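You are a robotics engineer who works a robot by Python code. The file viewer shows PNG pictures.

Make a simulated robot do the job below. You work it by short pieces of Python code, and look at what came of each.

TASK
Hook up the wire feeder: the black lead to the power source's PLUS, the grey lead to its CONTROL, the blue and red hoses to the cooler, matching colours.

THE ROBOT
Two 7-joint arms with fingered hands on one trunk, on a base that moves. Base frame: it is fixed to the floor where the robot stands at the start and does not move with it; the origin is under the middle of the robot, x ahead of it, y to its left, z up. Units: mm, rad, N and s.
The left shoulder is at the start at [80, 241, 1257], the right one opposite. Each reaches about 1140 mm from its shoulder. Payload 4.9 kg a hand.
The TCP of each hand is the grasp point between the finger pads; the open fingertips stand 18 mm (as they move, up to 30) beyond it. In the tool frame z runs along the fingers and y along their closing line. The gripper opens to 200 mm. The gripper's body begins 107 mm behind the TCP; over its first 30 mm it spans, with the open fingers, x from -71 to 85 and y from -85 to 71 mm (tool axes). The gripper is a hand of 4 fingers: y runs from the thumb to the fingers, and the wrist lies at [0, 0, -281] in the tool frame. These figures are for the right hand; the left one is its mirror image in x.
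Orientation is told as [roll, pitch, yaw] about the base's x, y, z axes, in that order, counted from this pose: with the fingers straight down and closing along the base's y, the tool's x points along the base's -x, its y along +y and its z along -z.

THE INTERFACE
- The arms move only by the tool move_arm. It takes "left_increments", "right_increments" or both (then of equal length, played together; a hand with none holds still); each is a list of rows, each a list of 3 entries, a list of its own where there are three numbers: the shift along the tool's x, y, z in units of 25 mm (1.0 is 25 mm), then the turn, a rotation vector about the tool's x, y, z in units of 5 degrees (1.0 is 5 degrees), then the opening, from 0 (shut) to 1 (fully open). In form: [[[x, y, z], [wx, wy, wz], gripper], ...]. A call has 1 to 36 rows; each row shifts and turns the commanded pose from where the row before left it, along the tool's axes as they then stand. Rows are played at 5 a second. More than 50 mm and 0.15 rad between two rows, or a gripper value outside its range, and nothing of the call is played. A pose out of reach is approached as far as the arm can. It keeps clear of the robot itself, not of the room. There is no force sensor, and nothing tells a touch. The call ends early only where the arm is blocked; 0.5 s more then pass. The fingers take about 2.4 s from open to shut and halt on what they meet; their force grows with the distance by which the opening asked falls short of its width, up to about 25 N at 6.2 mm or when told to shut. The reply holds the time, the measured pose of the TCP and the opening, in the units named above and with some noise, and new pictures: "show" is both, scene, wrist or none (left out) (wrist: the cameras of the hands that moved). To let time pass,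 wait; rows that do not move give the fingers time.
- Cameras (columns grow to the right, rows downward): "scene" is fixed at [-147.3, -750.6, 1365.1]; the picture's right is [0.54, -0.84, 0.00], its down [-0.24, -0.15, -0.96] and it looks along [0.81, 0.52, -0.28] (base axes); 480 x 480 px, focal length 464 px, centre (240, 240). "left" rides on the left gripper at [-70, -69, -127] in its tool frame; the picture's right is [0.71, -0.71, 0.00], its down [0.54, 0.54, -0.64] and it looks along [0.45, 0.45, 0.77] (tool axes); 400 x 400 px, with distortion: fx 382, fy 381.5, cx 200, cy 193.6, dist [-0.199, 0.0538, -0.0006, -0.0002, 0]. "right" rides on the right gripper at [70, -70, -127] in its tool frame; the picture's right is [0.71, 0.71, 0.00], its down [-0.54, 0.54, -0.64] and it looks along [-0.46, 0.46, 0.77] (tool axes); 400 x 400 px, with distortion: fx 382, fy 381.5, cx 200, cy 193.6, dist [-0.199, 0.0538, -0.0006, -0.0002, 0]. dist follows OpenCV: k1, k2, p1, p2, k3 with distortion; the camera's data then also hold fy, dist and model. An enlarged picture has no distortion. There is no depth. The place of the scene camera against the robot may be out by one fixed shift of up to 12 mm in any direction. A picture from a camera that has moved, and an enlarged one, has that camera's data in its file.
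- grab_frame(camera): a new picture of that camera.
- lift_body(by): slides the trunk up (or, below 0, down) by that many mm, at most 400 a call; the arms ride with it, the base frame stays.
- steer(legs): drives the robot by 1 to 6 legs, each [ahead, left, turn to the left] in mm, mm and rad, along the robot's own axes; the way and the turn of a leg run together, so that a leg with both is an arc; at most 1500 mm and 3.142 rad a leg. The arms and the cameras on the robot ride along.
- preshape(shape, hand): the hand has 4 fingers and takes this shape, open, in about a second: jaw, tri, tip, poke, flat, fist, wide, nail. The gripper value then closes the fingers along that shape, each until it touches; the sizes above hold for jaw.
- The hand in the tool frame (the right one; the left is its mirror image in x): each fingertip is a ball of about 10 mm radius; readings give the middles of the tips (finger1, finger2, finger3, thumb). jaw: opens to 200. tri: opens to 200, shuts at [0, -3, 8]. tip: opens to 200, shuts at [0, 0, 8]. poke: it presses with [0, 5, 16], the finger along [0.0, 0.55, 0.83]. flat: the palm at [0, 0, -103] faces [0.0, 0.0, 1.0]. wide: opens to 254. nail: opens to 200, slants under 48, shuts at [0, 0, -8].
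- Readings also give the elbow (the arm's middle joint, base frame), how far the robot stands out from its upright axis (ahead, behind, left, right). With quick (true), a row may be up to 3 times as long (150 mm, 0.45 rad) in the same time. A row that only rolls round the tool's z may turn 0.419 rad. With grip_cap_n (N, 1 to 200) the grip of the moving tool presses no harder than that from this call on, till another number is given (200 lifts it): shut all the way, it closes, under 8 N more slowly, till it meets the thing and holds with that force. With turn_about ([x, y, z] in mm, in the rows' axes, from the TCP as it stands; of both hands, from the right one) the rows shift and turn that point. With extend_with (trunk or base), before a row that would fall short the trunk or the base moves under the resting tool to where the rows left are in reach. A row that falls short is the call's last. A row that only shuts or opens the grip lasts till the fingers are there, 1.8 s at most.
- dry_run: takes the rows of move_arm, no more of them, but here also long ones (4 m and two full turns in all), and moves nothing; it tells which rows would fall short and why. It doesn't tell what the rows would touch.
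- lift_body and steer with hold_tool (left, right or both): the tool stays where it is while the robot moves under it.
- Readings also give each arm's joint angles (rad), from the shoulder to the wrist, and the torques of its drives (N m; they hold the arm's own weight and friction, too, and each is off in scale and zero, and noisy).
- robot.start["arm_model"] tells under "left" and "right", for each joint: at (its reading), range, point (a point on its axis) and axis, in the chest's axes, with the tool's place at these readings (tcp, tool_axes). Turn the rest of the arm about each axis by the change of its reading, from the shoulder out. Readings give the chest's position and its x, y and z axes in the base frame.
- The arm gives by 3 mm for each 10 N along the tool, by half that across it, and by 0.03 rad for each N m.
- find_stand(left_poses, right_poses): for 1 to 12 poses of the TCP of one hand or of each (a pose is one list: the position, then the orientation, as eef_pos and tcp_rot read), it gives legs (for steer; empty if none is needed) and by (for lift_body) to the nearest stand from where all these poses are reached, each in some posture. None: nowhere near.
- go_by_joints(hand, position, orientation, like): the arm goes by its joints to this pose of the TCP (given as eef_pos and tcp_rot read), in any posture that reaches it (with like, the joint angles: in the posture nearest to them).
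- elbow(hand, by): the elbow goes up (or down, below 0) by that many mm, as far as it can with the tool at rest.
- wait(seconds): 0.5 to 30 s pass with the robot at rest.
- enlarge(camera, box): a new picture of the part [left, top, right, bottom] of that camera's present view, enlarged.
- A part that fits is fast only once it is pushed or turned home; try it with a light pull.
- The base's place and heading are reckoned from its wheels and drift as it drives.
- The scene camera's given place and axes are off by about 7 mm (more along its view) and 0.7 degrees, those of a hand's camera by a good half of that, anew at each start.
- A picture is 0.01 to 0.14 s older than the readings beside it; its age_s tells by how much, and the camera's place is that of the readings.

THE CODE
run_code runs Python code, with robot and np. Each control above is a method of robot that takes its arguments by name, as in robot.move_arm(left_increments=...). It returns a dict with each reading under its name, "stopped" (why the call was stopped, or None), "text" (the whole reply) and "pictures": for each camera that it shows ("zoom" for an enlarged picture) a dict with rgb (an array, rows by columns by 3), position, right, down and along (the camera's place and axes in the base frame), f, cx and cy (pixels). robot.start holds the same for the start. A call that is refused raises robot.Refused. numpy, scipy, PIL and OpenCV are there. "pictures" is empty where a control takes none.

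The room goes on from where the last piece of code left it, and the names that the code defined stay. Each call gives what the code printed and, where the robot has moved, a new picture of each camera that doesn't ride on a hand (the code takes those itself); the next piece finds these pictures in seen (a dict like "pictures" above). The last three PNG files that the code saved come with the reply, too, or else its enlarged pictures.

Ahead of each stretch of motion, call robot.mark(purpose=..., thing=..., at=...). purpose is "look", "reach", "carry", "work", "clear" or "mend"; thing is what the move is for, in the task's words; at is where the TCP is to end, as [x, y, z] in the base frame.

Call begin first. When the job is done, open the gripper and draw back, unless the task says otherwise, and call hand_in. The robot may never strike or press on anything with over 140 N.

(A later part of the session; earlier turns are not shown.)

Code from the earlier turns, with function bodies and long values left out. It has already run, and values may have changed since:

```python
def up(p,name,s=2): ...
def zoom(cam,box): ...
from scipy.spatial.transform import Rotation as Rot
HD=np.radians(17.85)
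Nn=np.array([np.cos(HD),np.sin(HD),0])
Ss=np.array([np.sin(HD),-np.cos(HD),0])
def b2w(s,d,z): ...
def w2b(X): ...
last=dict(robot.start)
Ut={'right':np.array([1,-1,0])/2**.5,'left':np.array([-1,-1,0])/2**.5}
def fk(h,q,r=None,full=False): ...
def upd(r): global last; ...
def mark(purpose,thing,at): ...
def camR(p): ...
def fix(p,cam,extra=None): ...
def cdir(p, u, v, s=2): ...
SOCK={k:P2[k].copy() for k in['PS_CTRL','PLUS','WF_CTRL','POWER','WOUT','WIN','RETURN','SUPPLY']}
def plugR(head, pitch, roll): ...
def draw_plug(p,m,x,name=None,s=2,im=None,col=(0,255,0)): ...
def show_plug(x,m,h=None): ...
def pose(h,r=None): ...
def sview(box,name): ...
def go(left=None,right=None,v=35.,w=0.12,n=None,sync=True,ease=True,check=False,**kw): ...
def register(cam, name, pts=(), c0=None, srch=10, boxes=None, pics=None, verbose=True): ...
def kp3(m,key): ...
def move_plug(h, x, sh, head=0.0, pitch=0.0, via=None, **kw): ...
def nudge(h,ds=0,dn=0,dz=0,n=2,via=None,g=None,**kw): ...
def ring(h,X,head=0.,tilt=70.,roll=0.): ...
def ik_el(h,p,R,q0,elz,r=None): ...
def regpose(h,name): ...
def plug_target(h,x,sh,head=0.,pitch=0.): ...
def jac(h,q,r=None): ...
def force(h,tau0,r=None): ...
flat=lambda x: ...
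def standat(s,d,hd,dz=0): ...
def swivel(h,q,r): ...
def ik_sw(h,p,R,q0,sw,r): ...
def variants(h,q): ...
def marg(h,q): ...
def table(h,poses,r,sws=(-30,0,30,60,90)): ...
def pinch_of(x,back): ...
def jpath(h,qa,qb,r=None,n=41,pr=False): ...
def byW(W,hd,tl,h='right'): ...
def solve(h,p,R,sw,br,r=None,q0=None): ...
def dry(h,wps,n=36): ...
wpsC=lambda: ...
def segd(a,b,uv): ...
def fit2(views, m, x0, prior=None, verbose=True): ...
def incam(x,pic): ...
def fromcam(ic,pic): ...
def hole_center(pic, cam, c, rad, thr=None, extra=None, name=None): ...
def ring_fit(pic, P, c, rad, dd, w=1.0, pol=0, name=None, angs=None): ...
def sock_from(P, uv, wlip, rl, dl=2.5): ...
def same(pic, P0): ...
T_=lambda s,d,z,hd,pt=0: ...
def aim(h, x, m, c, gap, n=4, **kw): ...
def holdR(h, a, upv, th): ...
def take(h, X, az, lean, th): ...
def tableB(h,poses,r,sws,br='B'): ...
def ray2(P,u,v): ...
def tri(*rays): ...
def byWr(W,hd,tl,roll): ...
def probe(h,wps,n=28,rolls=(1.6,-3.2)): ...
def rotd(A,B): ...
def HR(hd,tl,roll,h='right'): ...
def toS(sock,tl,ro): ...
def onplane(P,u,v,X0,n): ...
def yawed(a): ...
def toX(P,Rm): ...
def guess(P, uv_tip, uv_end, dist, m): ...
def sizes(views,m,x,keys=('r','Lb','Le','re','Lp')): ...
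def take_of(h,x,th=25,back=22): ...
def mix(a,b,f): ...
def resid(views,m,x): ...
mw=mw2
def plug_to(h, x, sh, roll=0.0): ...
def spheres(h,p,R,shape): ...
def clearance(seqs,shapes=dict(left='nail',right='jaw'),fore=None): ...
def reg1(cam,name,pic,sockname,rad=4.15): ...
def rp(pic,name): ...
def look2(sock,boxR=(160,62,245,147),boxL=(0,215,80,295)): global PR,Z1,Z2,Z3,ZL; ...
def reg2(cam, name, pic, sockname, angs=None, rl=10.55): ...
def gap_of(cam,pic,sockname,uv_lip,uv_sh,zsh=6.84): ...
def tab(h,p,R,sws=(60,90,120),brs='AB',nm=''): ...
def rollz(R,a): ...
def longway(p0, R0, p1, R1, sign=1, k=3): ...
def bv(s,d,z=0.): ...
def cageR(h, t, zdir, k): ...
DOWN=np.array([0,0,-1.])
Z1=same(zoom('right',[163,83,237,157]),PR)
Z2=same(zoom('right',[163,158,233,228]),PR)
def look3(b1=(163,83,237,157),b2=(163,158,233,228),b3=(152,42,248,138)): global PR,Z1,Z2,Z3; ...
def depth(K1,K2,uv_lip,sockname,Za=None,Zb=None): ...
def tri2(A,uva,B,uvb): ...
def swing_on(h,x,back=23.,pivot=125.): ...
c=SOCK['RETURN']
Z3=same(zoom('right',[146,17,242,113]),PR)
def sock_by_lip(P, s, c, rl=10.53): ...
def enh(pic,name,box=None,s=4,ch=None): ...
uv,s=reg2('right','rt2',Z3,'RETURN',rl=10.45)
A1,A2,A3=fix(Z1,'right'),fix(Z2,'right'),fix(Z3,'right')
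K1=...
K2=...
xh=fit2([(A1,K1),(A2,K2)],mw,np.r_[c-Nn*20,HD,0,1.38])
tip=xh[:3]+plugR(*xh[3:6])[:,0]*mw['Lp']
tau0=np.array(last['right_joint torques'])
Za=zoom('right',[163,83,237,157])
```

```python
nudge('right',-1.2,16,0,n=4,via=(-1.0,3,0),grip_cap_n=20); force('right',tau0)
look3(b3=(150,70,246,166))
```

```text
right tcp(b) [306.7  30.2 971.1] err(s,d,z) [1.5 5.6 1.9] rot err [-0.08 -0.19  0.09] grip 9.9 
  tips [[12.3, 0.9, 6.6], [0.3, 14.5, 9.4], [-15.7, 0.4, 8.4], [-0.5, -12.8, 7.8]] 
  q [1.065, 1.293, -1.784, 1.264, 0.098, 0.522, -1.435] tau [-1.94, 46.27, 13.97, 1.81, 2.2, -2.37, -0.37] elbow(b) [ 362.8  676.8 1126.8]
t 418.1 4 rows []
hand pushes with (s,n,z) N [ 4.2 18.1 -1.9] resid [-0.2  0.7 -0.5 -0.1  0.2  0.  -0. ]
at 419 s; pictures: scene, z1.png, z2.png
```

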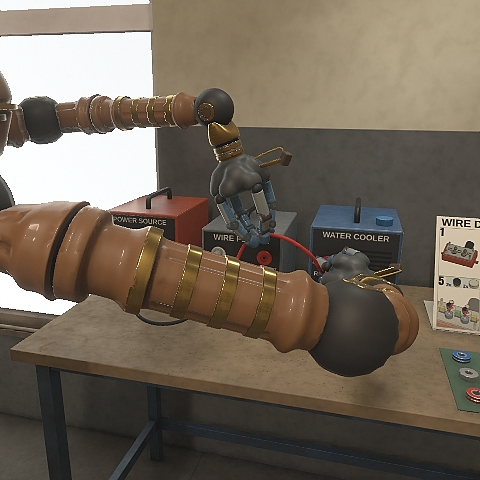

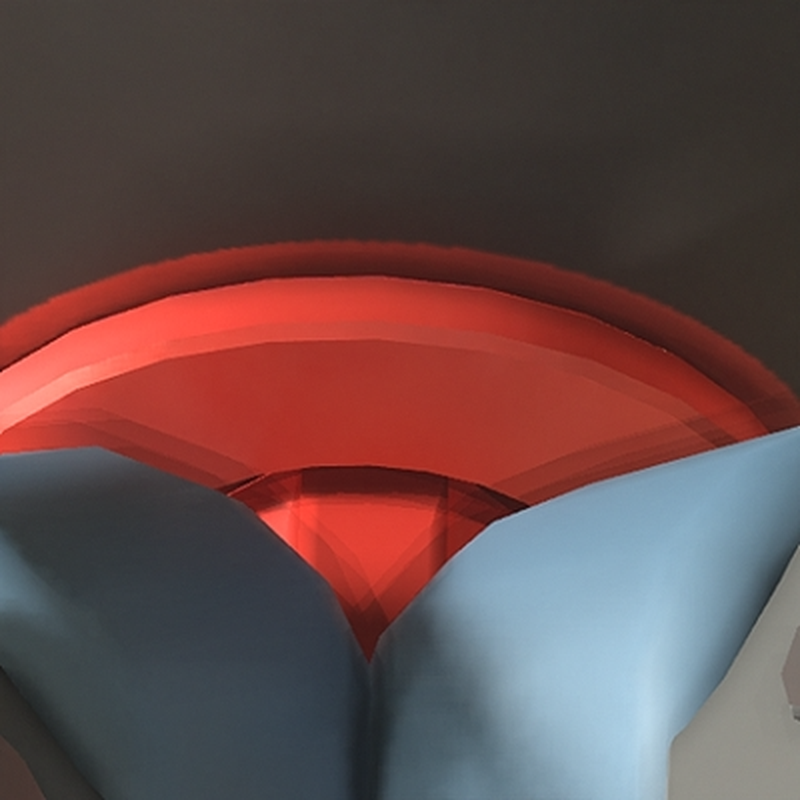

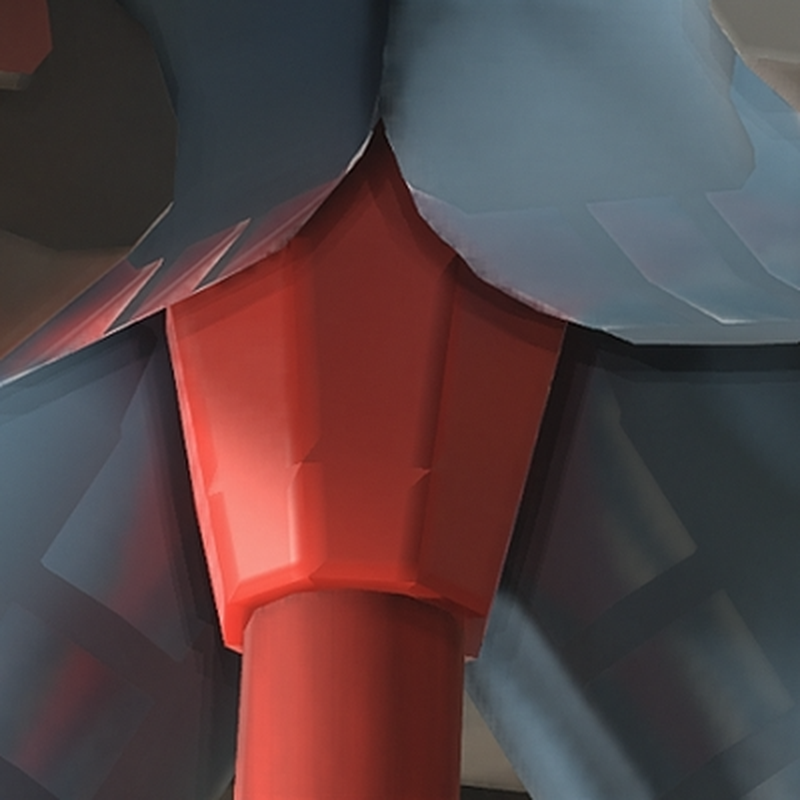

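```python
def depth2(K1,K2,uv_lip,sockname,roll):
    A1=fix(Z1,'right'); A2=fix(Z2,'right'); c=SOCK[sockname]
    x=fit2([(A1,K1),(A2,K2)],mw,np.r_[c,HD,0,roll],prior=lambda x:[(x[3]-HD)/0.01,x[4]/0.01])
    u=np.array(A1['position'])-x[:3]; u-=(u@Nn)*Nn; u/=np.linalg.norm(u)
    d1=camR(A1)@cdir(A1,*uv_lip); L=A1['position']+d1*((x[:3]+u*10.48-A1['position'])@u)/(d1@u)
    print('shoulder before the hole plane',round(float((L+Nn*2.5-x[:3])@Nn),2),'head/pitch',np.degrees([x[3]-HD,x[4]]).round(1)); return x
x=depth2({'E:s6:s7':(248,490)},dict(e7=(311,578),e0=(418,583),e6=(231,601),e1=(486,616),e5=(226,646),e2=(480,657)),(368,465),'RETURN',1.38)
```

```text
rms 1.31 sd [0.2 0.6 0.2] [0.5 0.4 0.5] res [0, -1, 0, 1, 0, -1, 2, 3, 0, 0, -2, -1, -1, 2, 0]
shoulder before the hole plane 0.53 head/pitch [ 0.6 -0. ]
at 419 s; pictures: none, as the robot has not moved
```

```python
nudge('right',-0.5,1.5,0.3,n=1); force('right',tau0); Za=zoom('right',[163,83,237,157]); up(Za,'za.png')
mark('work','light pull on the red hose plug in RETURN',pose('right')[0])
nudge('right',0,-11.5,0,n=3); force('right',tau0)
look3(b3=(150,70,246,166))
```

```text
right tcp(b) [306.7  30.  971. ] err(s,d,z) [2.  6.9 1.6] rot err [-0.05 -0.2   0.06] grip 9.8 
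  tips [[12.3, 0.9, 6.6], [-0.9, 14.8, 9.5], [-15.7, 0.4, 8.4], [-0.5, -12.8, 7.8]] 
  q [1.065, 1.292, -1.784, 1.264, 0.098, 0.52, -1.435] tau [-3.86, 45.47, 13.89, 2.46, 2.27, -2.56, -0.31] elbow(b) [ 362.7  676.7 1122.4]
t 419.1 1 rows []
hand pushes with (s,n,z) N [ 3.1 21.5 -2.7] resid [-0.1  0.4 -0.5  0.   0.3 -0.   0. ]
right tcp(b) [305.3  32.  971. ] err(s,d,z) [ 0.6 -2.6  1.5] rot err [-0.04 -0.17 -0.28] grip 9.4 
  tips [[12.1, 0.6, 7.2], [0.0, 14.5, 9.1], [-15.9, 0.2, 7.8], [0.1, -12.2, 8.4]] 
  q [1.08, 1.29, -1.782, 1.288, 0.093, 0.503, -1.436] tau [1.35, 44.27, 10.88, 6.69, 1.13, 1.39, -0.35] elbow(b) [ 361.4  680.3 1122.9]
t 420.4 3 rows []
hand pushes with (s,n,z) N [-1.8 -3.7 -0.1] resid [-0.   0.6 -0.2  0.1 -0.1 -0.   0. ]
at 420 s; pictures: scene, za.png, z1.png, z2.png
```

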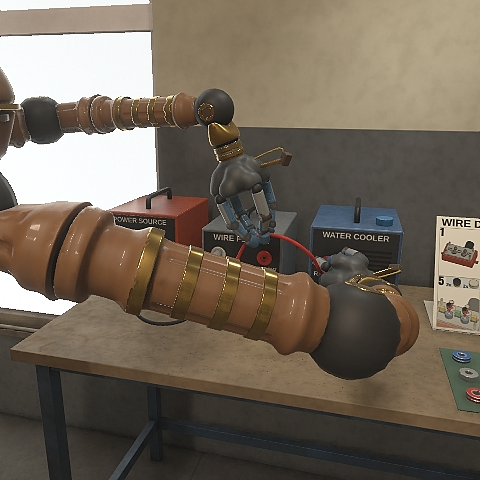

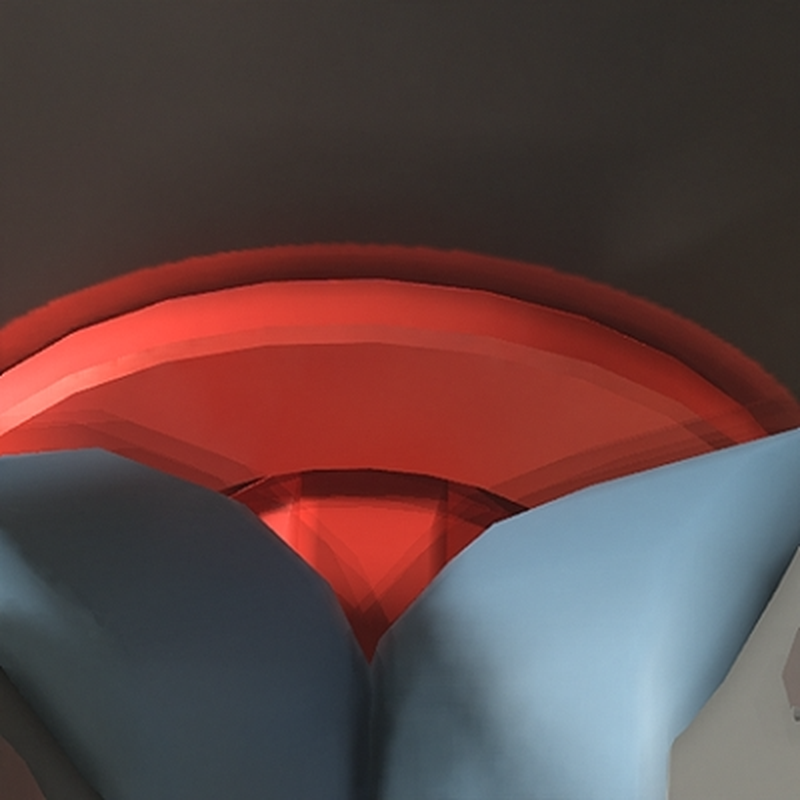

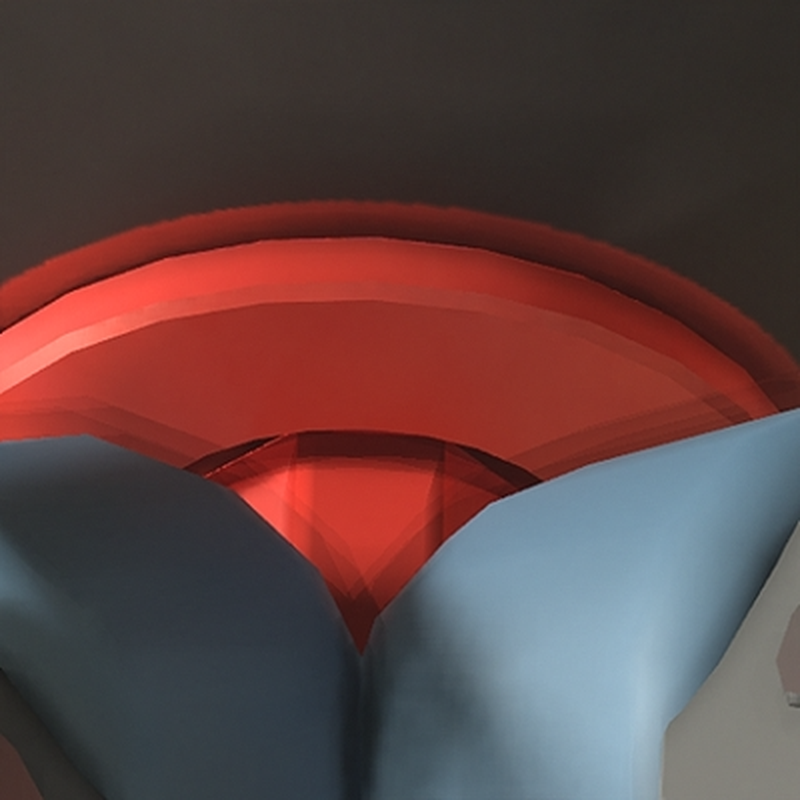

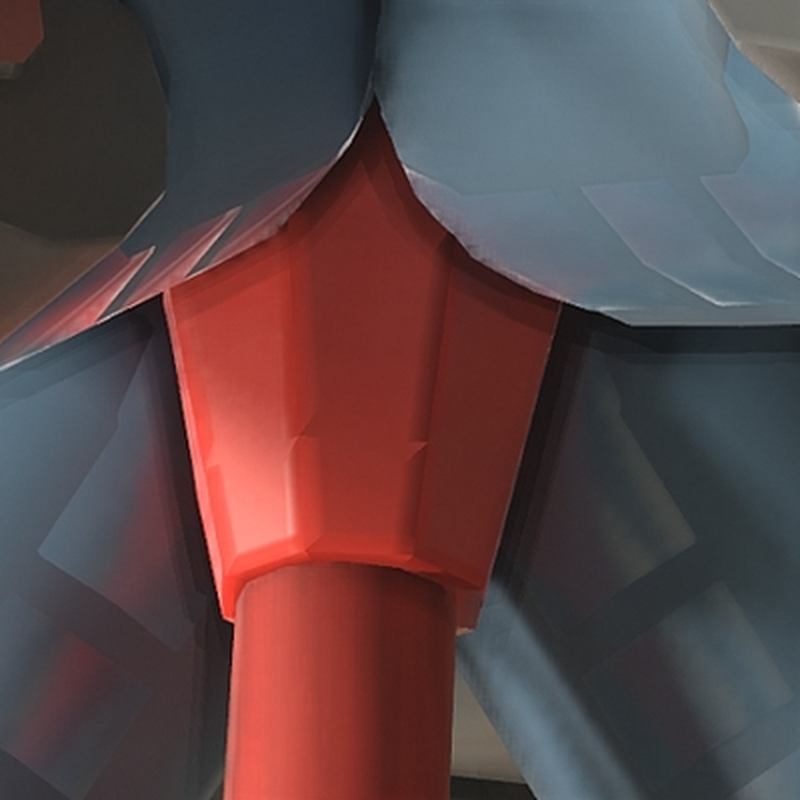

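```python
mark('clear','red hose plug in RETURN',pose('right')[0])
nudge('right',0,2.5,0,n=4,g=0.26)
PR=robot.grab_frame(camera='right')['pictures']['right']; up(PR,'pr.png')
np.set_printoptions(precision=2,suppress=True)
psi=np.radians(75); tl=bv(np.cos(psi),-np.sin(psi)); zl=bv(np.sin(psi),np.cos(psi))*np.sin(np.radians(38))+DOWN*np.cos(np.radians(38))
RL2=cageR('left',tl,zl,0); XL2=b2w(222,188,1162)
XT2=XL2-tl*55+[0,0,-200]; print('expected plug',w2b(XT2))
pt2,Rt2=take('right',XT2,-120,0,33); w2=np.cos(np.radians(-120))*Nn-np.sin(np.radians(-120))*Ss; pre2=pt2+w2*100+[0,0,15]
p0,R0=pose('right'); q0=np.array(last['right_joint angles']); pl,Rl=pose('left')
q,e=solve('right',pre2,Rt2,100,'B',q0=np.array([1.12,1.7,-1.8,1.75,2.3,-1.2,-2.0])); print(q0,q,e,w2b(pre2))
upv=R0@Ut['right']; upv-=(upv@Nn)*Nn; upv/=np.linalg.norm(upv)
WR=[(p0+upv*55-Nn*12,R0,None)]
for t,X in zip((0.2,0.4,0.6,0.8),((392,105,995),(395,175,1000),(378,235,1000),(345,278,993))):
    R_=fk('right',q0+(q-q0)*t,last)[1]; WR.append((b2w(*X),R_,None)); print('wrist',np.round(w2b(b2w(*X)-R_[:,2]*281)),'z',np.array([R_[:,2]@Ss,R_[:,2]@Nn,R_[2,2]]))
WR.append((pre2,Rt2,None))
WL=[(pl+bv(10,-12,45),Rot.from_matrix([Rl,RL2]).mean([.7,.3]).as_matrix(),None),(XL2,RL2,None)]
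sq=go(left=WL,right=WR,n=26,check=True); print(clearance(sq,dict(left='jaw',right='jaw')))
print('at the take',clearance(dict(left=[(XL2,RL2)],right=[(pt2,Rt2)]),dict(left='jaw',right='jaw')))
np.set_printoptions(precision=1,suppress=True)
```

```text
right tcp(b) [305.7  31.2 969.8] err(s,d,z) [ 1.  -0.9  0.3] rot err [-0.11 -0.11 -0.03] grip 53.8 
  tips [[36.1, 0.5, 8.3], [0.0, 35.9, 8.4], [-36.3, 0.5, 7.7], [0.4, -35.8, 7.6]] 
  q [1.077, 1.29, -1.782, 1.281, 0.091, 0.511, -1.435] tau [0.92, 45.05, 11.79, 4.43, 1.52, 0.59, -0.36] elbow(b) [ 360.8  681.9 1124.2]
t 422.0 4 rows []
expected plug [207.76 241.13 962.  ]
[ 1.08  1.29 -1.78  1.28  0.09  0.51 -1.44] [ 1.3   1.66 -1.73  1.66  2.18 -1.13 -1.97] 5.943701541822382e-13 [298.14 293.3  983.71]
wrist [ 422.  382. 1029.] z [-0.11  0.99 -0.12]
wrist [ 368.  439. 1092.] z [ 0.1   0.94 -0.33]
wrist [ 354.  457. 1171.] z [ 0.09  0.79 -0.61]
wrist [ 383.  435. 1223.] z [-0.14  0.56 -0.82]
26 rows
every row is in reach
left fingertips at the last pose, as now bent (base frame): [[756.0, -308.0, 1147.0], [736.0, -311.0, 1148.0], [738.0, -328.0, 1161.0], [756.0, -326.0, 1160.0]]
right fingertips at the last pose, as now bent (base frame): [[639.0, -428.0, 964.0], [648.0, -386.0, 992.0], [698.0, -397.0, 991.0], [689.0, -439.0, 964.0]]
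[136, 146, 159, 169, 172, 170, 166, 161, 156, 152, 147, 142, 139, 137, 135, 135, 135, 133, 130, 127, 123, 118, 112, 107, 103, 101]
at the take [24]
at 422 s; pictures: scene, pr.png
```

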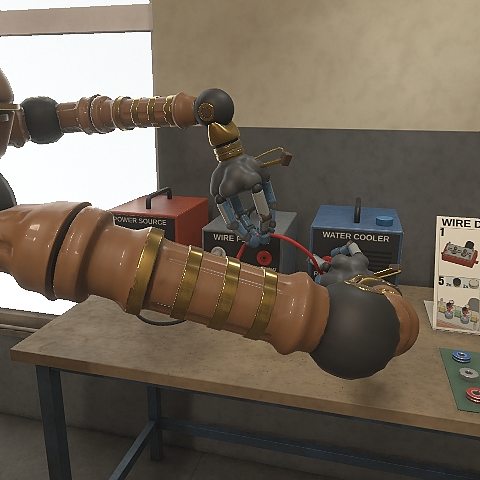

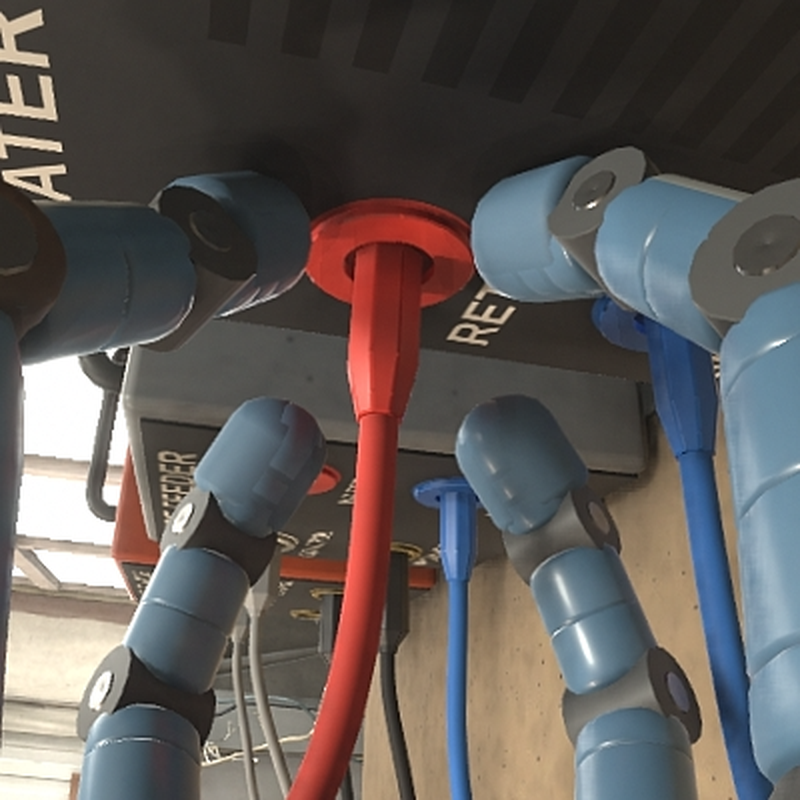

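```python
WR[0]=(p0+upv*55-Nn*12+[0,0,12],R0,None); RAMP=5.
mark('reach','last red hose plug',pre2)
go(left=WL,right=WR,n=28)
r=robot.wait(seconds=1.0); upd(r)
PR=robot.grab_frame(camera='right')['pictures']['right']; up(PR,'pr.png')
ZS=sview([200,170,380,350],'zs.png')
PLf=robot.grab_frame(camera='left')['pictures']['left']; up(PLf,'pl.png')
```

```text
left tcp(b) [ 222.5  187.1 1161.6] err(s,d,z) [ 0.5 -0.9 -0.4] rot err [ 0.16 -0.1  -0.54] grip 5.5 
  tips [[-17.4, 2.3, 9.2], [-0.5, 13.5, 8.9], [14.3, -0.8, 9.6], [0.0, -12.8, 9.4]] 
  q [0.03, 1.669, -1.4, 1.161, -1.295, 1.15, 0.367] tau [2.92, 47.85, 21.6, -2.29, 0.77, -0.67, 0.1] elbow(b) [-345.4  234.2 1303.2]
right tcp(b) [296.8 293.7 985.3] err(s,d,z) [-1.4  0.4  1.5] rot err [0.16 0.1  0.1 ] grip 53.7 
  tips [[36.1, 0.5, 8.3], [0.1, 34.9, 7.5], [-36.3, 0.5, 7.7], [0.4, -35.8, 7.6]] 
  q [1.29, 1.778, -1.848, 1.674, 2.332, -1.035, -2.058] tau [1.23, 41.99, 11.36, -1.85, 1.5, 0.03, -0.33] elbow(b) [ 388.4  773.4 1335.7]
t 428.7 28 rows []
at 431 s; pictures: scene, pr.png, zs.png, pl.png
```

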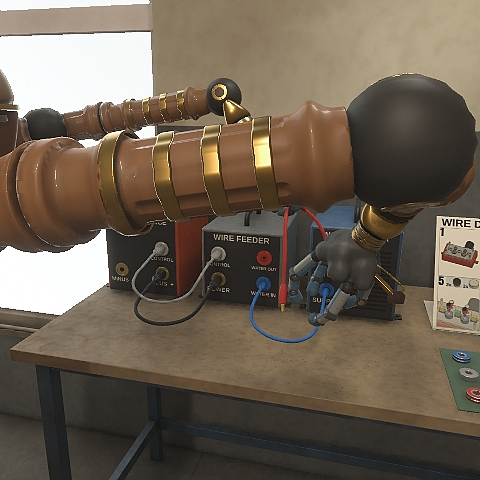

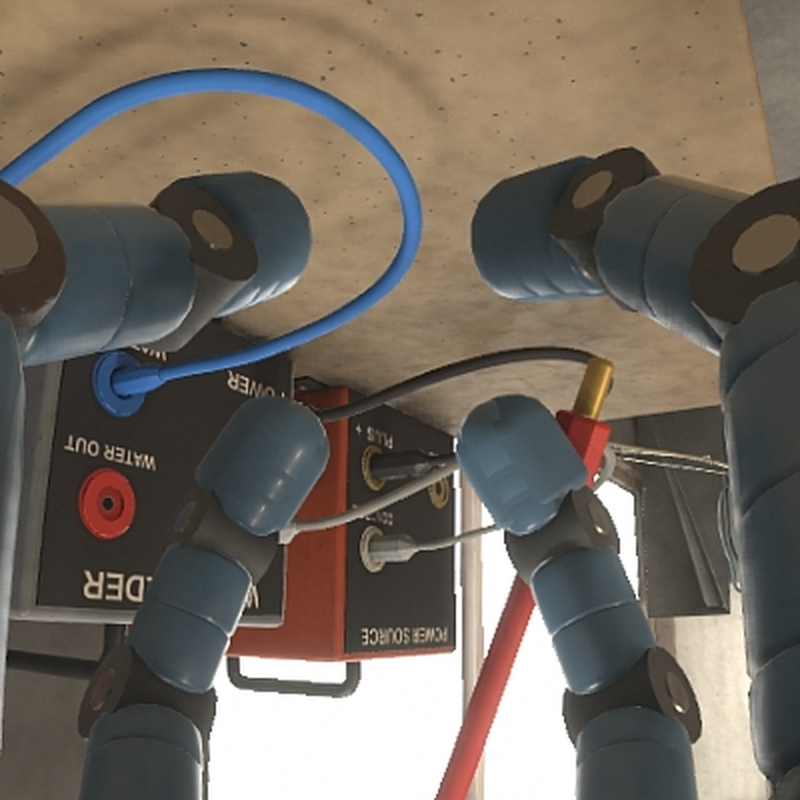

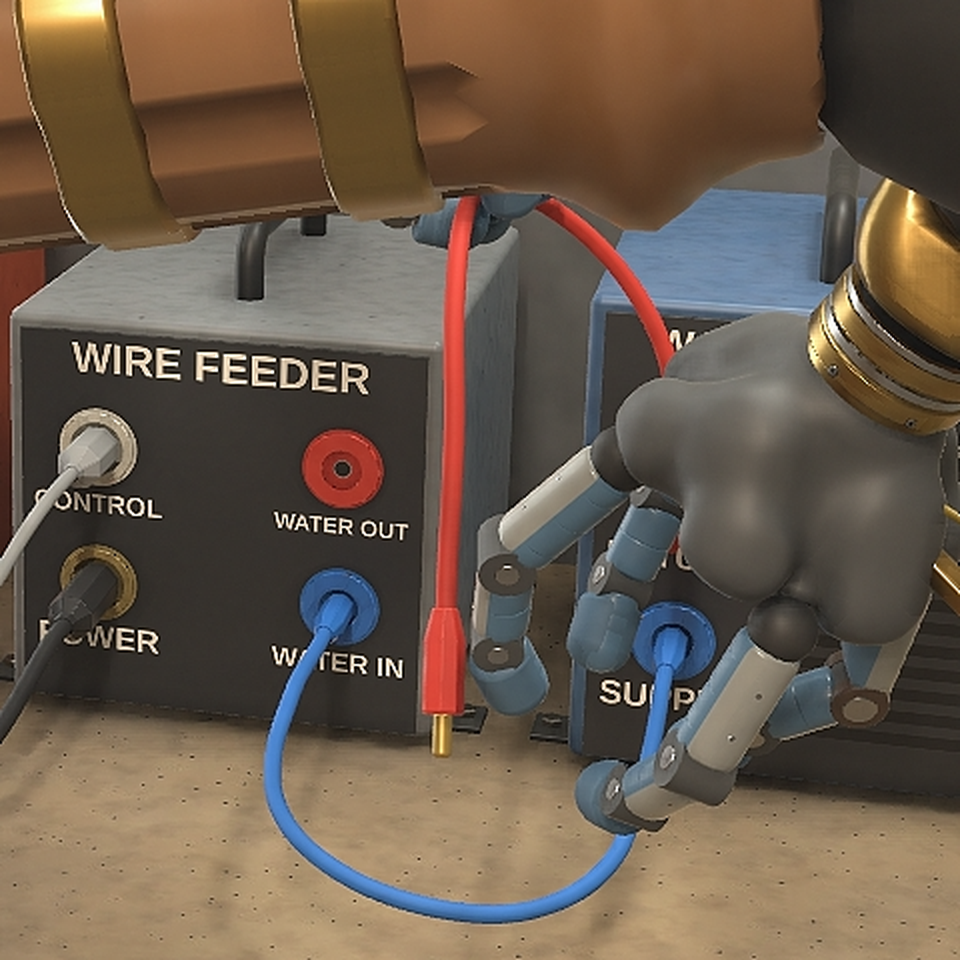

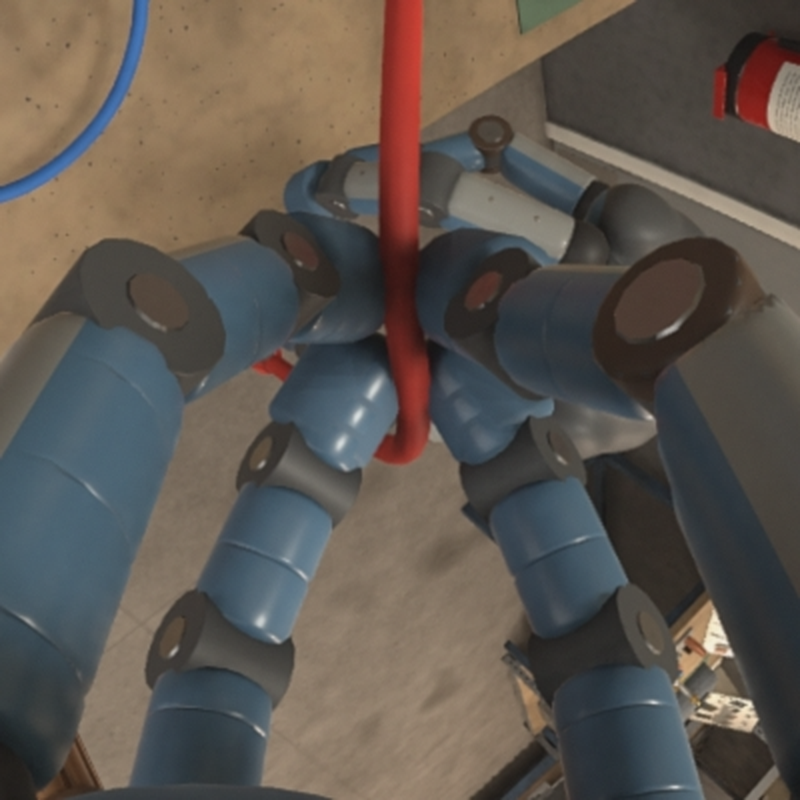

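```python
register('right','rr2')
AR=rp(zoom('right',[235,170,325,260]),'rr2'); up(AR,'zr.png')
AH=rp(zoom('right',[190,270,320,400]),'rr2'); up(AH,'zh.png')
ZS=sview([243,240,323,320],'zs.png')
```

```text
rr2 443 matches; corr [-0.4  0.   0.3] [ 0.   -0.16 -0.02] sd [0.24, 0.27, 0.25] rms 0.08
at 431 s; pictures: zr.png, zh.png, zs.png
```

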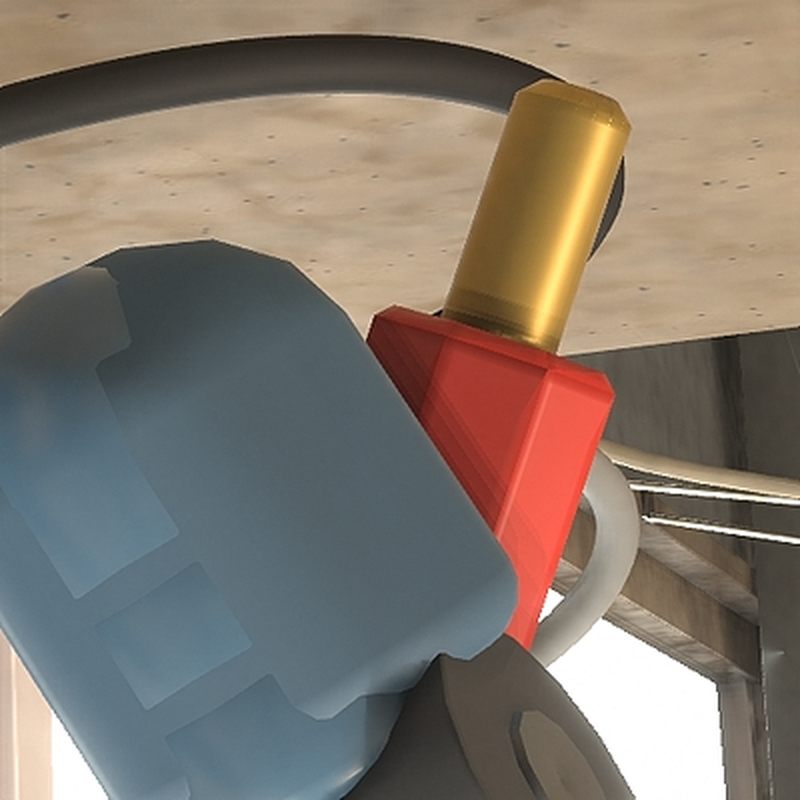

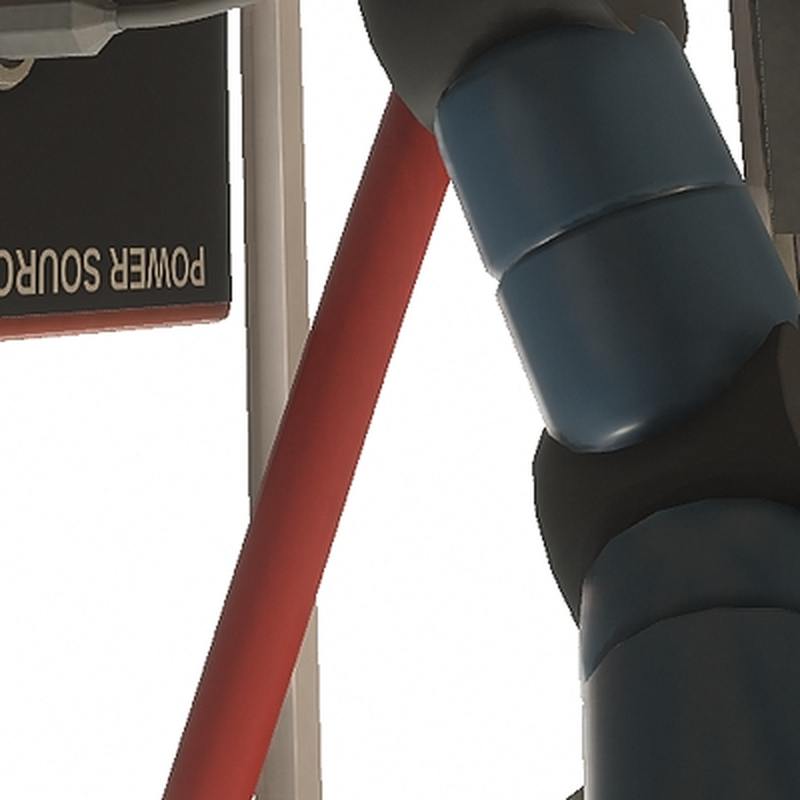

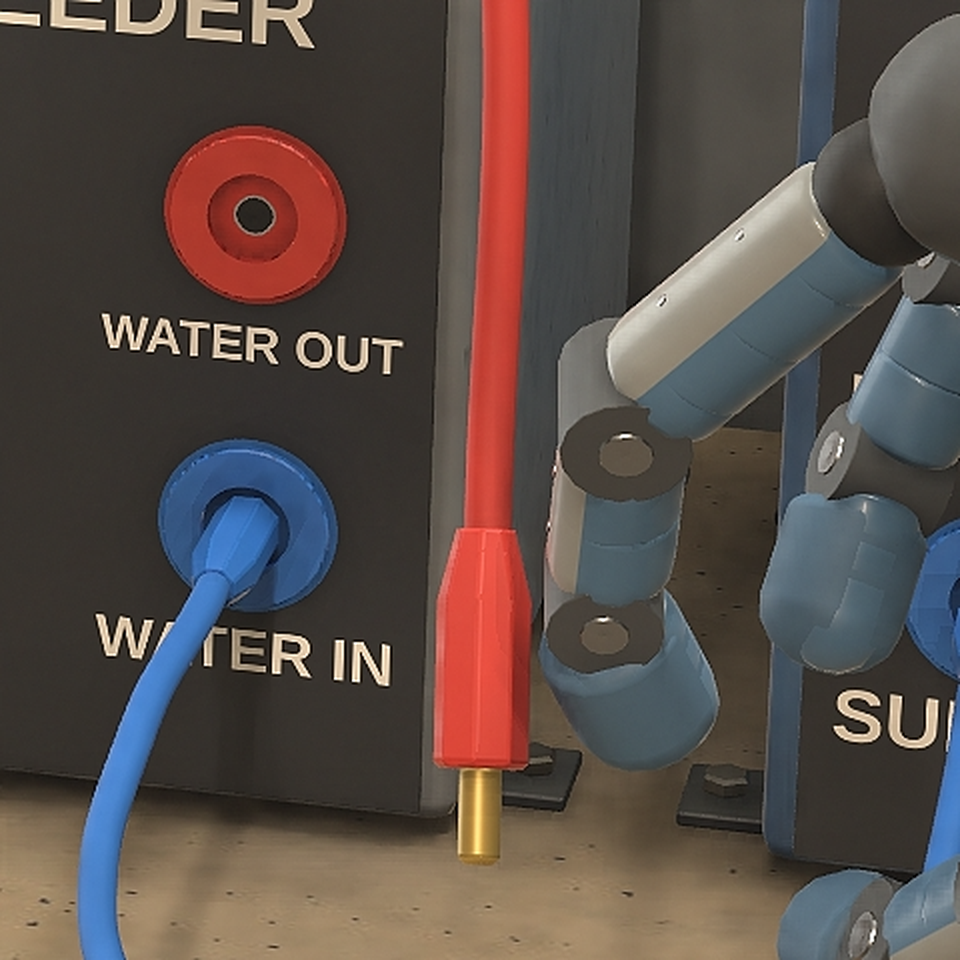

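```python
KR={'tc':(574,91),'pL':(478,210),'pR':(597,245),'s6':(376,318),'s7':(450,334),'s0':(550,368),'s1':(614,397),'E:s1:b1':(540,625)}
KS=dict(tc=(479,861),ec=(486,531),pL=(459,815),pR=(500,815))
x0=guess(AR,(574,91),(300,800),180,mw)
xr=fit2([(AR,KR),(ZS,KS)],mw,x0); regpose('right','rr2'); show_plug(xr,mw,'right'); draw_plug(AR,mw,xr,'zr.png'); draw_plug(ZS,mw,xr,'zs.png')
Mr=plugR(*xr[3:6]); a=Mr[:,0]; print('nose',np.round([a@Ss,-a@Nn,a[2]],2).tolist())
# hose centre line: right-camera rays cut with the scene's plane through the hose
o=np.array(ZS['position']); n_=np.cross(ray2(ZS,489,500)[1],ray2(ZS,505,10)[1])
for uv in [(408,170),(333,390),(270,590),(210,790)]:
    X=onplane(AH,*uv,o,n_); print(np.round(w2b(X)),'in plug axes',np.round(Mr.T@(X-xr[:3])))
```

```text
rms 2.28 sd [0.1 0.2 0.1] [0.8 0.4 1.2] res [5, 3, 1, 4, -1, -3, -2, 2, 1, 1, 3, -3, 0, -1, 3, 0, -2, -1, 1]
shoulder(b) [234.  314.7 982.8] tip(b) [235.3 321.5 967.4] head/pitch/roll [-169.4  -65.6  -57.8]
  angle to tool z 51.9 tips in plug axes (nose,right,up): [array([ 25.3, -22.7,  59.2]), array([-11.6, -18. ,  26. ]), array([-28.1, -64.6,  33.9]), array([  9.2, -70. ,  69.1])]
nose [0.08, 0.41, -0.91]
[ 231.  294. 1028.] in plug axes [-50.  -0.   0.]
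[ 229.  285. 1048.] in plug axes [-72.  -1.   0.]
[ 228.  277. 1067.] in plug axes [-92.  -0.   1.]
[ 227.  270. 1085.] in plug axes [-111.    0.    1.]
at 431 s; pictures: zr.png, zs.png
```

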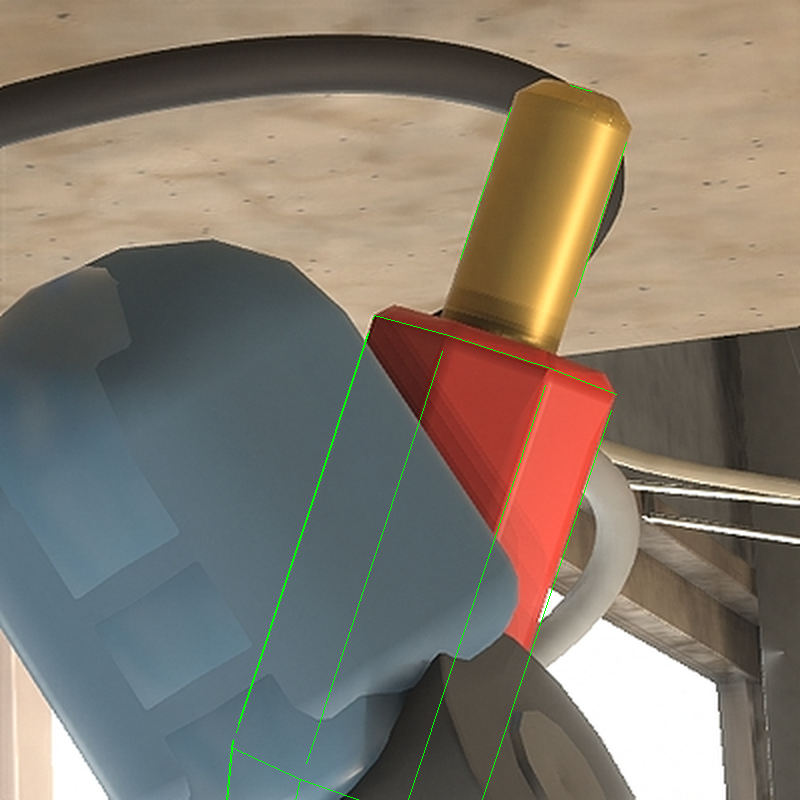

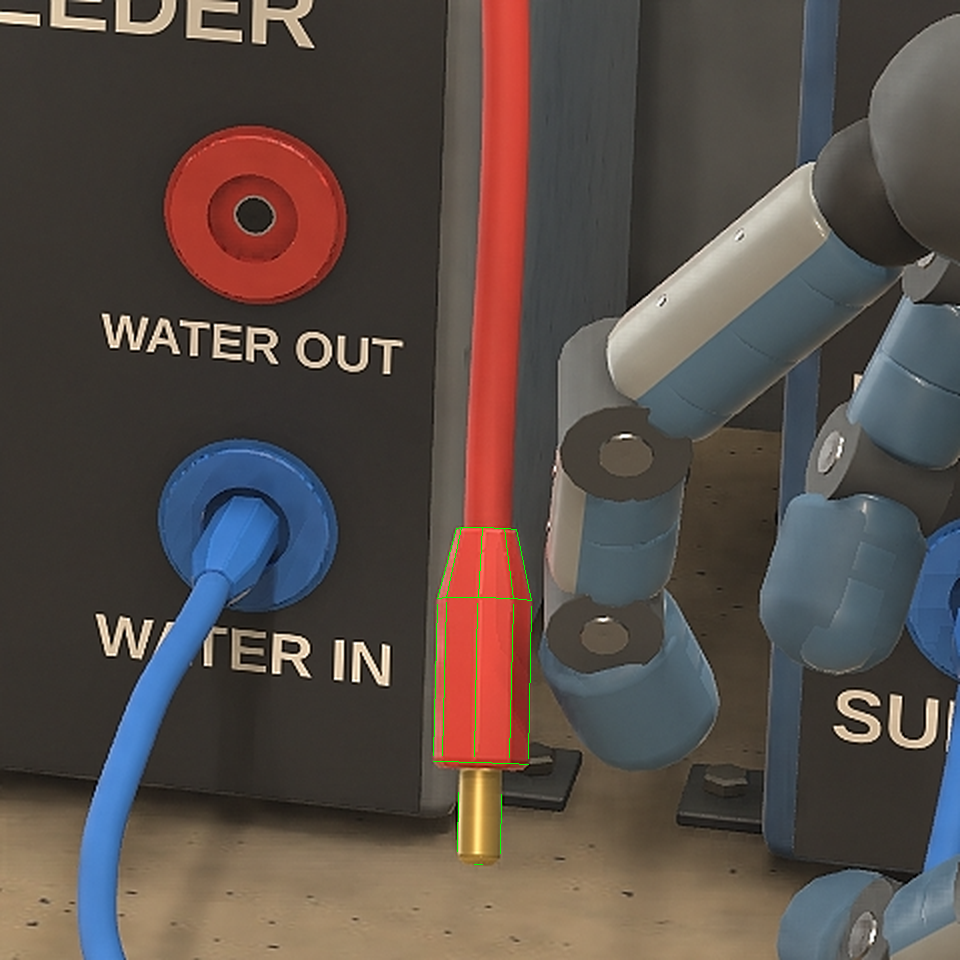

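```python
np.set_printoptions(precision=2,suppress=True)
pl,Rl=pose('left'); p0,R0=pose('right'); q0=np.array(last['right_joint angles'])
pI,RI=ring('right',SOCK['WOUT']-Nn*65,0,62)
for azd in (-95,-110,-125,-140):
    w=np.cos(np.radians(azd))*Nn-np.sin(np.radians(azd))*Ss; Rk=holdR('right',a,w,32); pk=xr[:3]-a*23.5-Rk[:,2]*8
    q,e=solve('right',pk,Rk,100,'B',q0=q0); upv=w-(w@a)*a; upv/=np.linalg.norm(upv)
    print(azd,'clear',clearance(dict(left=[(pl,Rl)],right=[(pk,Rk)]),dict(left='jaw',right='jaw')),'q',q,'turn',round(np.degrees(Rot.from_matrix(Rk@R0.T).magnitude())),'then',round(np.degrees(Rot.from_matrix(RI@Rk.T).magnitude())),'flat off',round(np.degrees(np.arctan2(upv@Mr[:,1],upv@Mr[:,2]))),'wrist',np.round(w2b(pk-Rk[:,2]*281)))
    print('   ',dry('right',[(pk,Rk),(pI,RI),(pI+Nn*52,RI)])['text'].split('\n')[0][:140])
tab('right',pI,RI,sws=(80,100,120),brs='B',nm='ins')
np.set_printoptions(precision=1,suppress=True)
```

```text
-95 clear [3] q [ 0.95  1.67 -1.72  1.37  2.21 -1.74 -2.06] turn 36 then 136 flat off -18 wrist [ 366.  212. 1243.]
    right hand would fall short: row 13, 14, 15, 16, 17, 18, 19, 20, 21, 22, 23, 24, 25, 26, 27, 28, 29, 30, 31, 32, 33, 34 (row 13: the arm wou
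-110 clear [10] q [ 1.03  1.69 -1.7   1.5   2.18 -1.6  -1.82] turn 28 then 142 flat off -4 wrist [ 358.  246. 1257.]
    right hand would fall short: row 12, 13, 14, 15, 16, 17, 18, 19, 20, 21, 22, 23, 24, 25, 26, 27, 28, 29, 30, 31, 32, 33, 34 (row 12: the arm
-125 clear [17] q [ 1.1   1.71 -1.68  1.63  2.1  -1.48 -1.54] turn 25 then 148 flat off 11 wrist [ 341.  278. 1270.]
    every row is in reach
-140 clear [24] q [ 1.16  1.73 -1.66  1.76  1.99 -1.38 -1.23] turn 31 then 155 flat off 26 wrist [ 315.  307. 1281.]
    every row is in reach
ins 80 B [-2.1  -1.27  1.43  2.01  0.38 -0.82 -2.89] err 0.0 elbow [ 359.  666. 1116.]
ins 100 B [ 0.97  1.55 -1.9   2.01  0.25 -0.72 -2.48] err 0.0 elbow [ 370.  635. 1229.]
ins 120 B [ 0.85  1.8  -2.12  2.01  0.06 -0.67 -2.01] err 0.0 elbow [ 343.  592. 1336.]
at 431 s; pictures: scene
```

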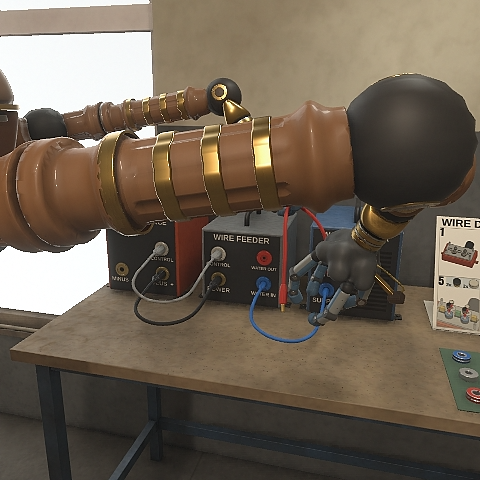

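```python
np.set_printoptions(precision=2,suppress=True)
for azd in (-140,-160):
    w=np.cos(np.radians(azd))*Nn-np.sin(np.radians(azd))*Ss; Rk=holdR('right',a,w,33); pk=xr[:3]-a*23.5-Rk[:,2]*8; upv=w-(w@a)*a; upv/=np.linalg.norm(upv)
    print(azd,'clear',clearance(dict(left=[(pl,Rl)],right=[(pk,Rk)]),dict(left='jaw',right='jaw')),'flat off',round(np.degrees(np.arctan2(upv@Mr[:,1],upv@Mr[:,2]))))
    for roll in (0,-15,-30,-45):
        pI,RI=ring('right',SOCK['WOUT']-Nn*65,0,60,roll)
        W,an=longway(pk,Rk,pI,RI,1,4); 
        if abs(an)<2.2: W,an=longway(pk,Rk,pI,RI,-1,4)
        print('  ',roll,round(an,2),dry('right',[(pk,Rk)]+W+[(pI+Nn*52,RI)])['text'].split('\n')[0][:170])
for roll in (0,-30):
    pI,RI=ring('right',SOCK['WOUT']-Nn*22,0,60,roll)
    for sw in (40,60,80,100):
        q,e=solve('right',pI,RI,sw,'B',q0=np.array([1,1,-1.5,1.9,.4,-.9,2.6])); print(roll,sw,q,np.round(w2b(fk('right',q,last,True)[2][3])))
np.set_printoptions(precision=1,suppress=True)
```

```text
-140 clear [26] flat off 26
   0 3.64 every row is in reach
   -15 3.49 every row is in reach
   -30 3.32 every row is in reach
   -45 3.14 every row is in reach
-160 clear [32] flat off 47
   0 3.42 every row is in reach
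   -15 3.25 every row is in reach
   -30 3.08 every row is in reach
   -45 2.91 every row is in reach
0 40 [ 0.84  0.75 -1.16  1.88  0.46 -1.08  2.69] [227. 635. 939.]
0 60 [ 0.94  1.01 -1.44  1.88  0.49 -0.95  2.99] [ 302.  638. 1022.]
0 80 [ 0.94  1.28 -1.66  1.88  0.47 -0.81 -2.95] [ 346.  626. 1124.]
0 100 [ 0.89  1.55 -1.87  1.88  0.37 -0.69 -2.56] [ 355.  600. 1233.]
-30 40 [ 0.77  0.72 -1.22  1.92  0.05 -1.18  2.47] [203. 622. 927.]
-30 60 [ 0.85  0.99 -1.49  1.92  0.11 -1.16  2.79] [ 280.  612. 1011.]
-30 80 [ 0.84  1.26 -1.7   1.92  0.16 -1.12  3.12] [ 324.  590. 1113.]
-30 100 [ 0.78  1.53 -1.91  1.92  0.2  -1.07 -2.84] [ 330.  558. 1222.]
at 431 s; pictures: scene
```

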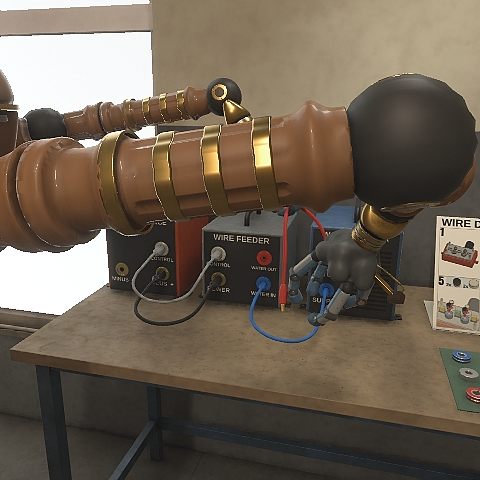

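```python
def fing_pts(p,R,rho=36.):
    out=[]
    for dx,dy in((1,0),(0,1),(-1,0),(0,-1)):
        ch=np.array([[rho,8],[rho+17,-16],[rho*0.6+58,-60],[63,-112],[55,-135]])
        for i in range(len(ch)-1):
            for t in np.linspace(0,1,6):
                r_,z_=ch[i]*(1-t)+ch[i+1]*t; out.append(p+R@np.array([dx*r_,dy*r_,z_]))
    return np.array(out)
def room(seq,line,rr):
    return [int(np.min(np.linalg.norm(fing_pts(s_[0],s_[1])[:,None]-line[None],axis=2)-rr[None])-13) for s_ in seq]
ll=np.linspace(17,-150,60); line=xr[:3]+ll[:,None]*a; rr=np.where((ll<0)&(ll>-35),7.4,4.)
azd=-158; w=np.cos(np.radians(azd))*Nn-np.sin(np.radians(azd))*Ss; Rk=holdR('right',a,w,31); pk=xr[:3]-a*23.5-Rk[:,2]*8; upv=w-(w@a)*a; upv/=np.linalg.norm(upv)
p0,R0=regpose('right','rr2')
WR=[(p0+bv(18,45,12),Rot.from_matrix([R0,Rk]).mean([.6,.4]).as_matrix(),None),(pk+upv*70+Ss*12,Rot.from_matrix([R0,Rk]).mean([.08,.92]).as_matrix(),None),(pk+upv*38,Rk,None),(pk,Rk,None)]
RAMP=3.
sq=go(right=WR,n=15,check=True); print('now',room([(p0,R0)],line,rr),room(sq['right'],line,rr)); print(clearance(dict(left=[(pl,Rl)]*15,right=sq['right']),dict(left='jaw',right='jaw')))
```

```text
15 rows
every row is in reach
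right fingertips at the last pose, as now bent (base frame): [[601.0, -356.0, 1002.0], [640.0, -325.0, 1008.0], [672.0, -363.0, 1004.0], [633.0, -395.0, 998.0]]
now [7] [10, 15, 23, 28, 31, 33, 35, 37, 39, 38, 31, 13, 3, 8, 13]
[103, 109, 117, 122, 123, 121, 116, 107, 97, 86, 74, 54, 39, 31, 27]
at 431 s; pictures: scene
```

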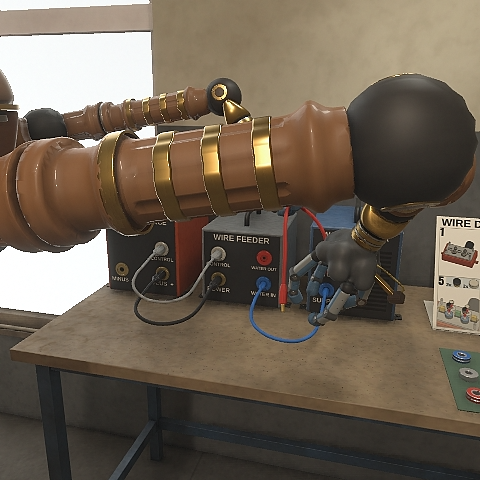

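```python
regpose('right','rr2'); WR=[(p_,R_,0.30) for p_,R_,_ in WR]
mark('reach','last red hose plug',pk)
go(right=WR,n=16)
PR=robot.grab_frame(camera='right')['pictures']['right']; up(PR,'pr.png')
AR=fix(zoom('right',[135,95,265,225]),'right'); up(AR,'zr.png')
ZS=sview([210,170,370,330],'zs.png'); show_plug(xr,mw,'right')
```

```text
right tcp(b) [ 233.9  307.1 1012.6] err(s,d,z) [0.6 1.3 0.6] rot err [-0.07 -0.03 -0.19] grip 61.2 
  tips [[40.2, 0.1, 7.3], [-0.9, 38.5, 7.6], [-40.1, 0.0, 8.2], [-0.1, -40.0, 7.2]] 
  q [1.183, 1.868, -1.726, 1.923, 1.892, -1.204, -0.813] tau [1.77, 38.22, 11.15, -2.87, 0.43, -0.08, -0.3] elbow(b) [ 374.2  722.6 1384.6]
t 434.2 16 rows []
shoulder(b) [234.  314.7 982.8] tip(b) [235.3 321.5 967.4] head/pitch/roll [-169.4  -65.6  -57.8]
  angle to tool z 31.0 tips in plug axes (nose,right,up): [array([-8.6, 38.9, -1.6]), array([-37.3,   3.2, -34.2]), array([-37.1, -35.9,   4.5]), array([-8.8, -1. , 38.8])]
at 434 s; pictures: scene, pr.png, zr.png, zs.png
```

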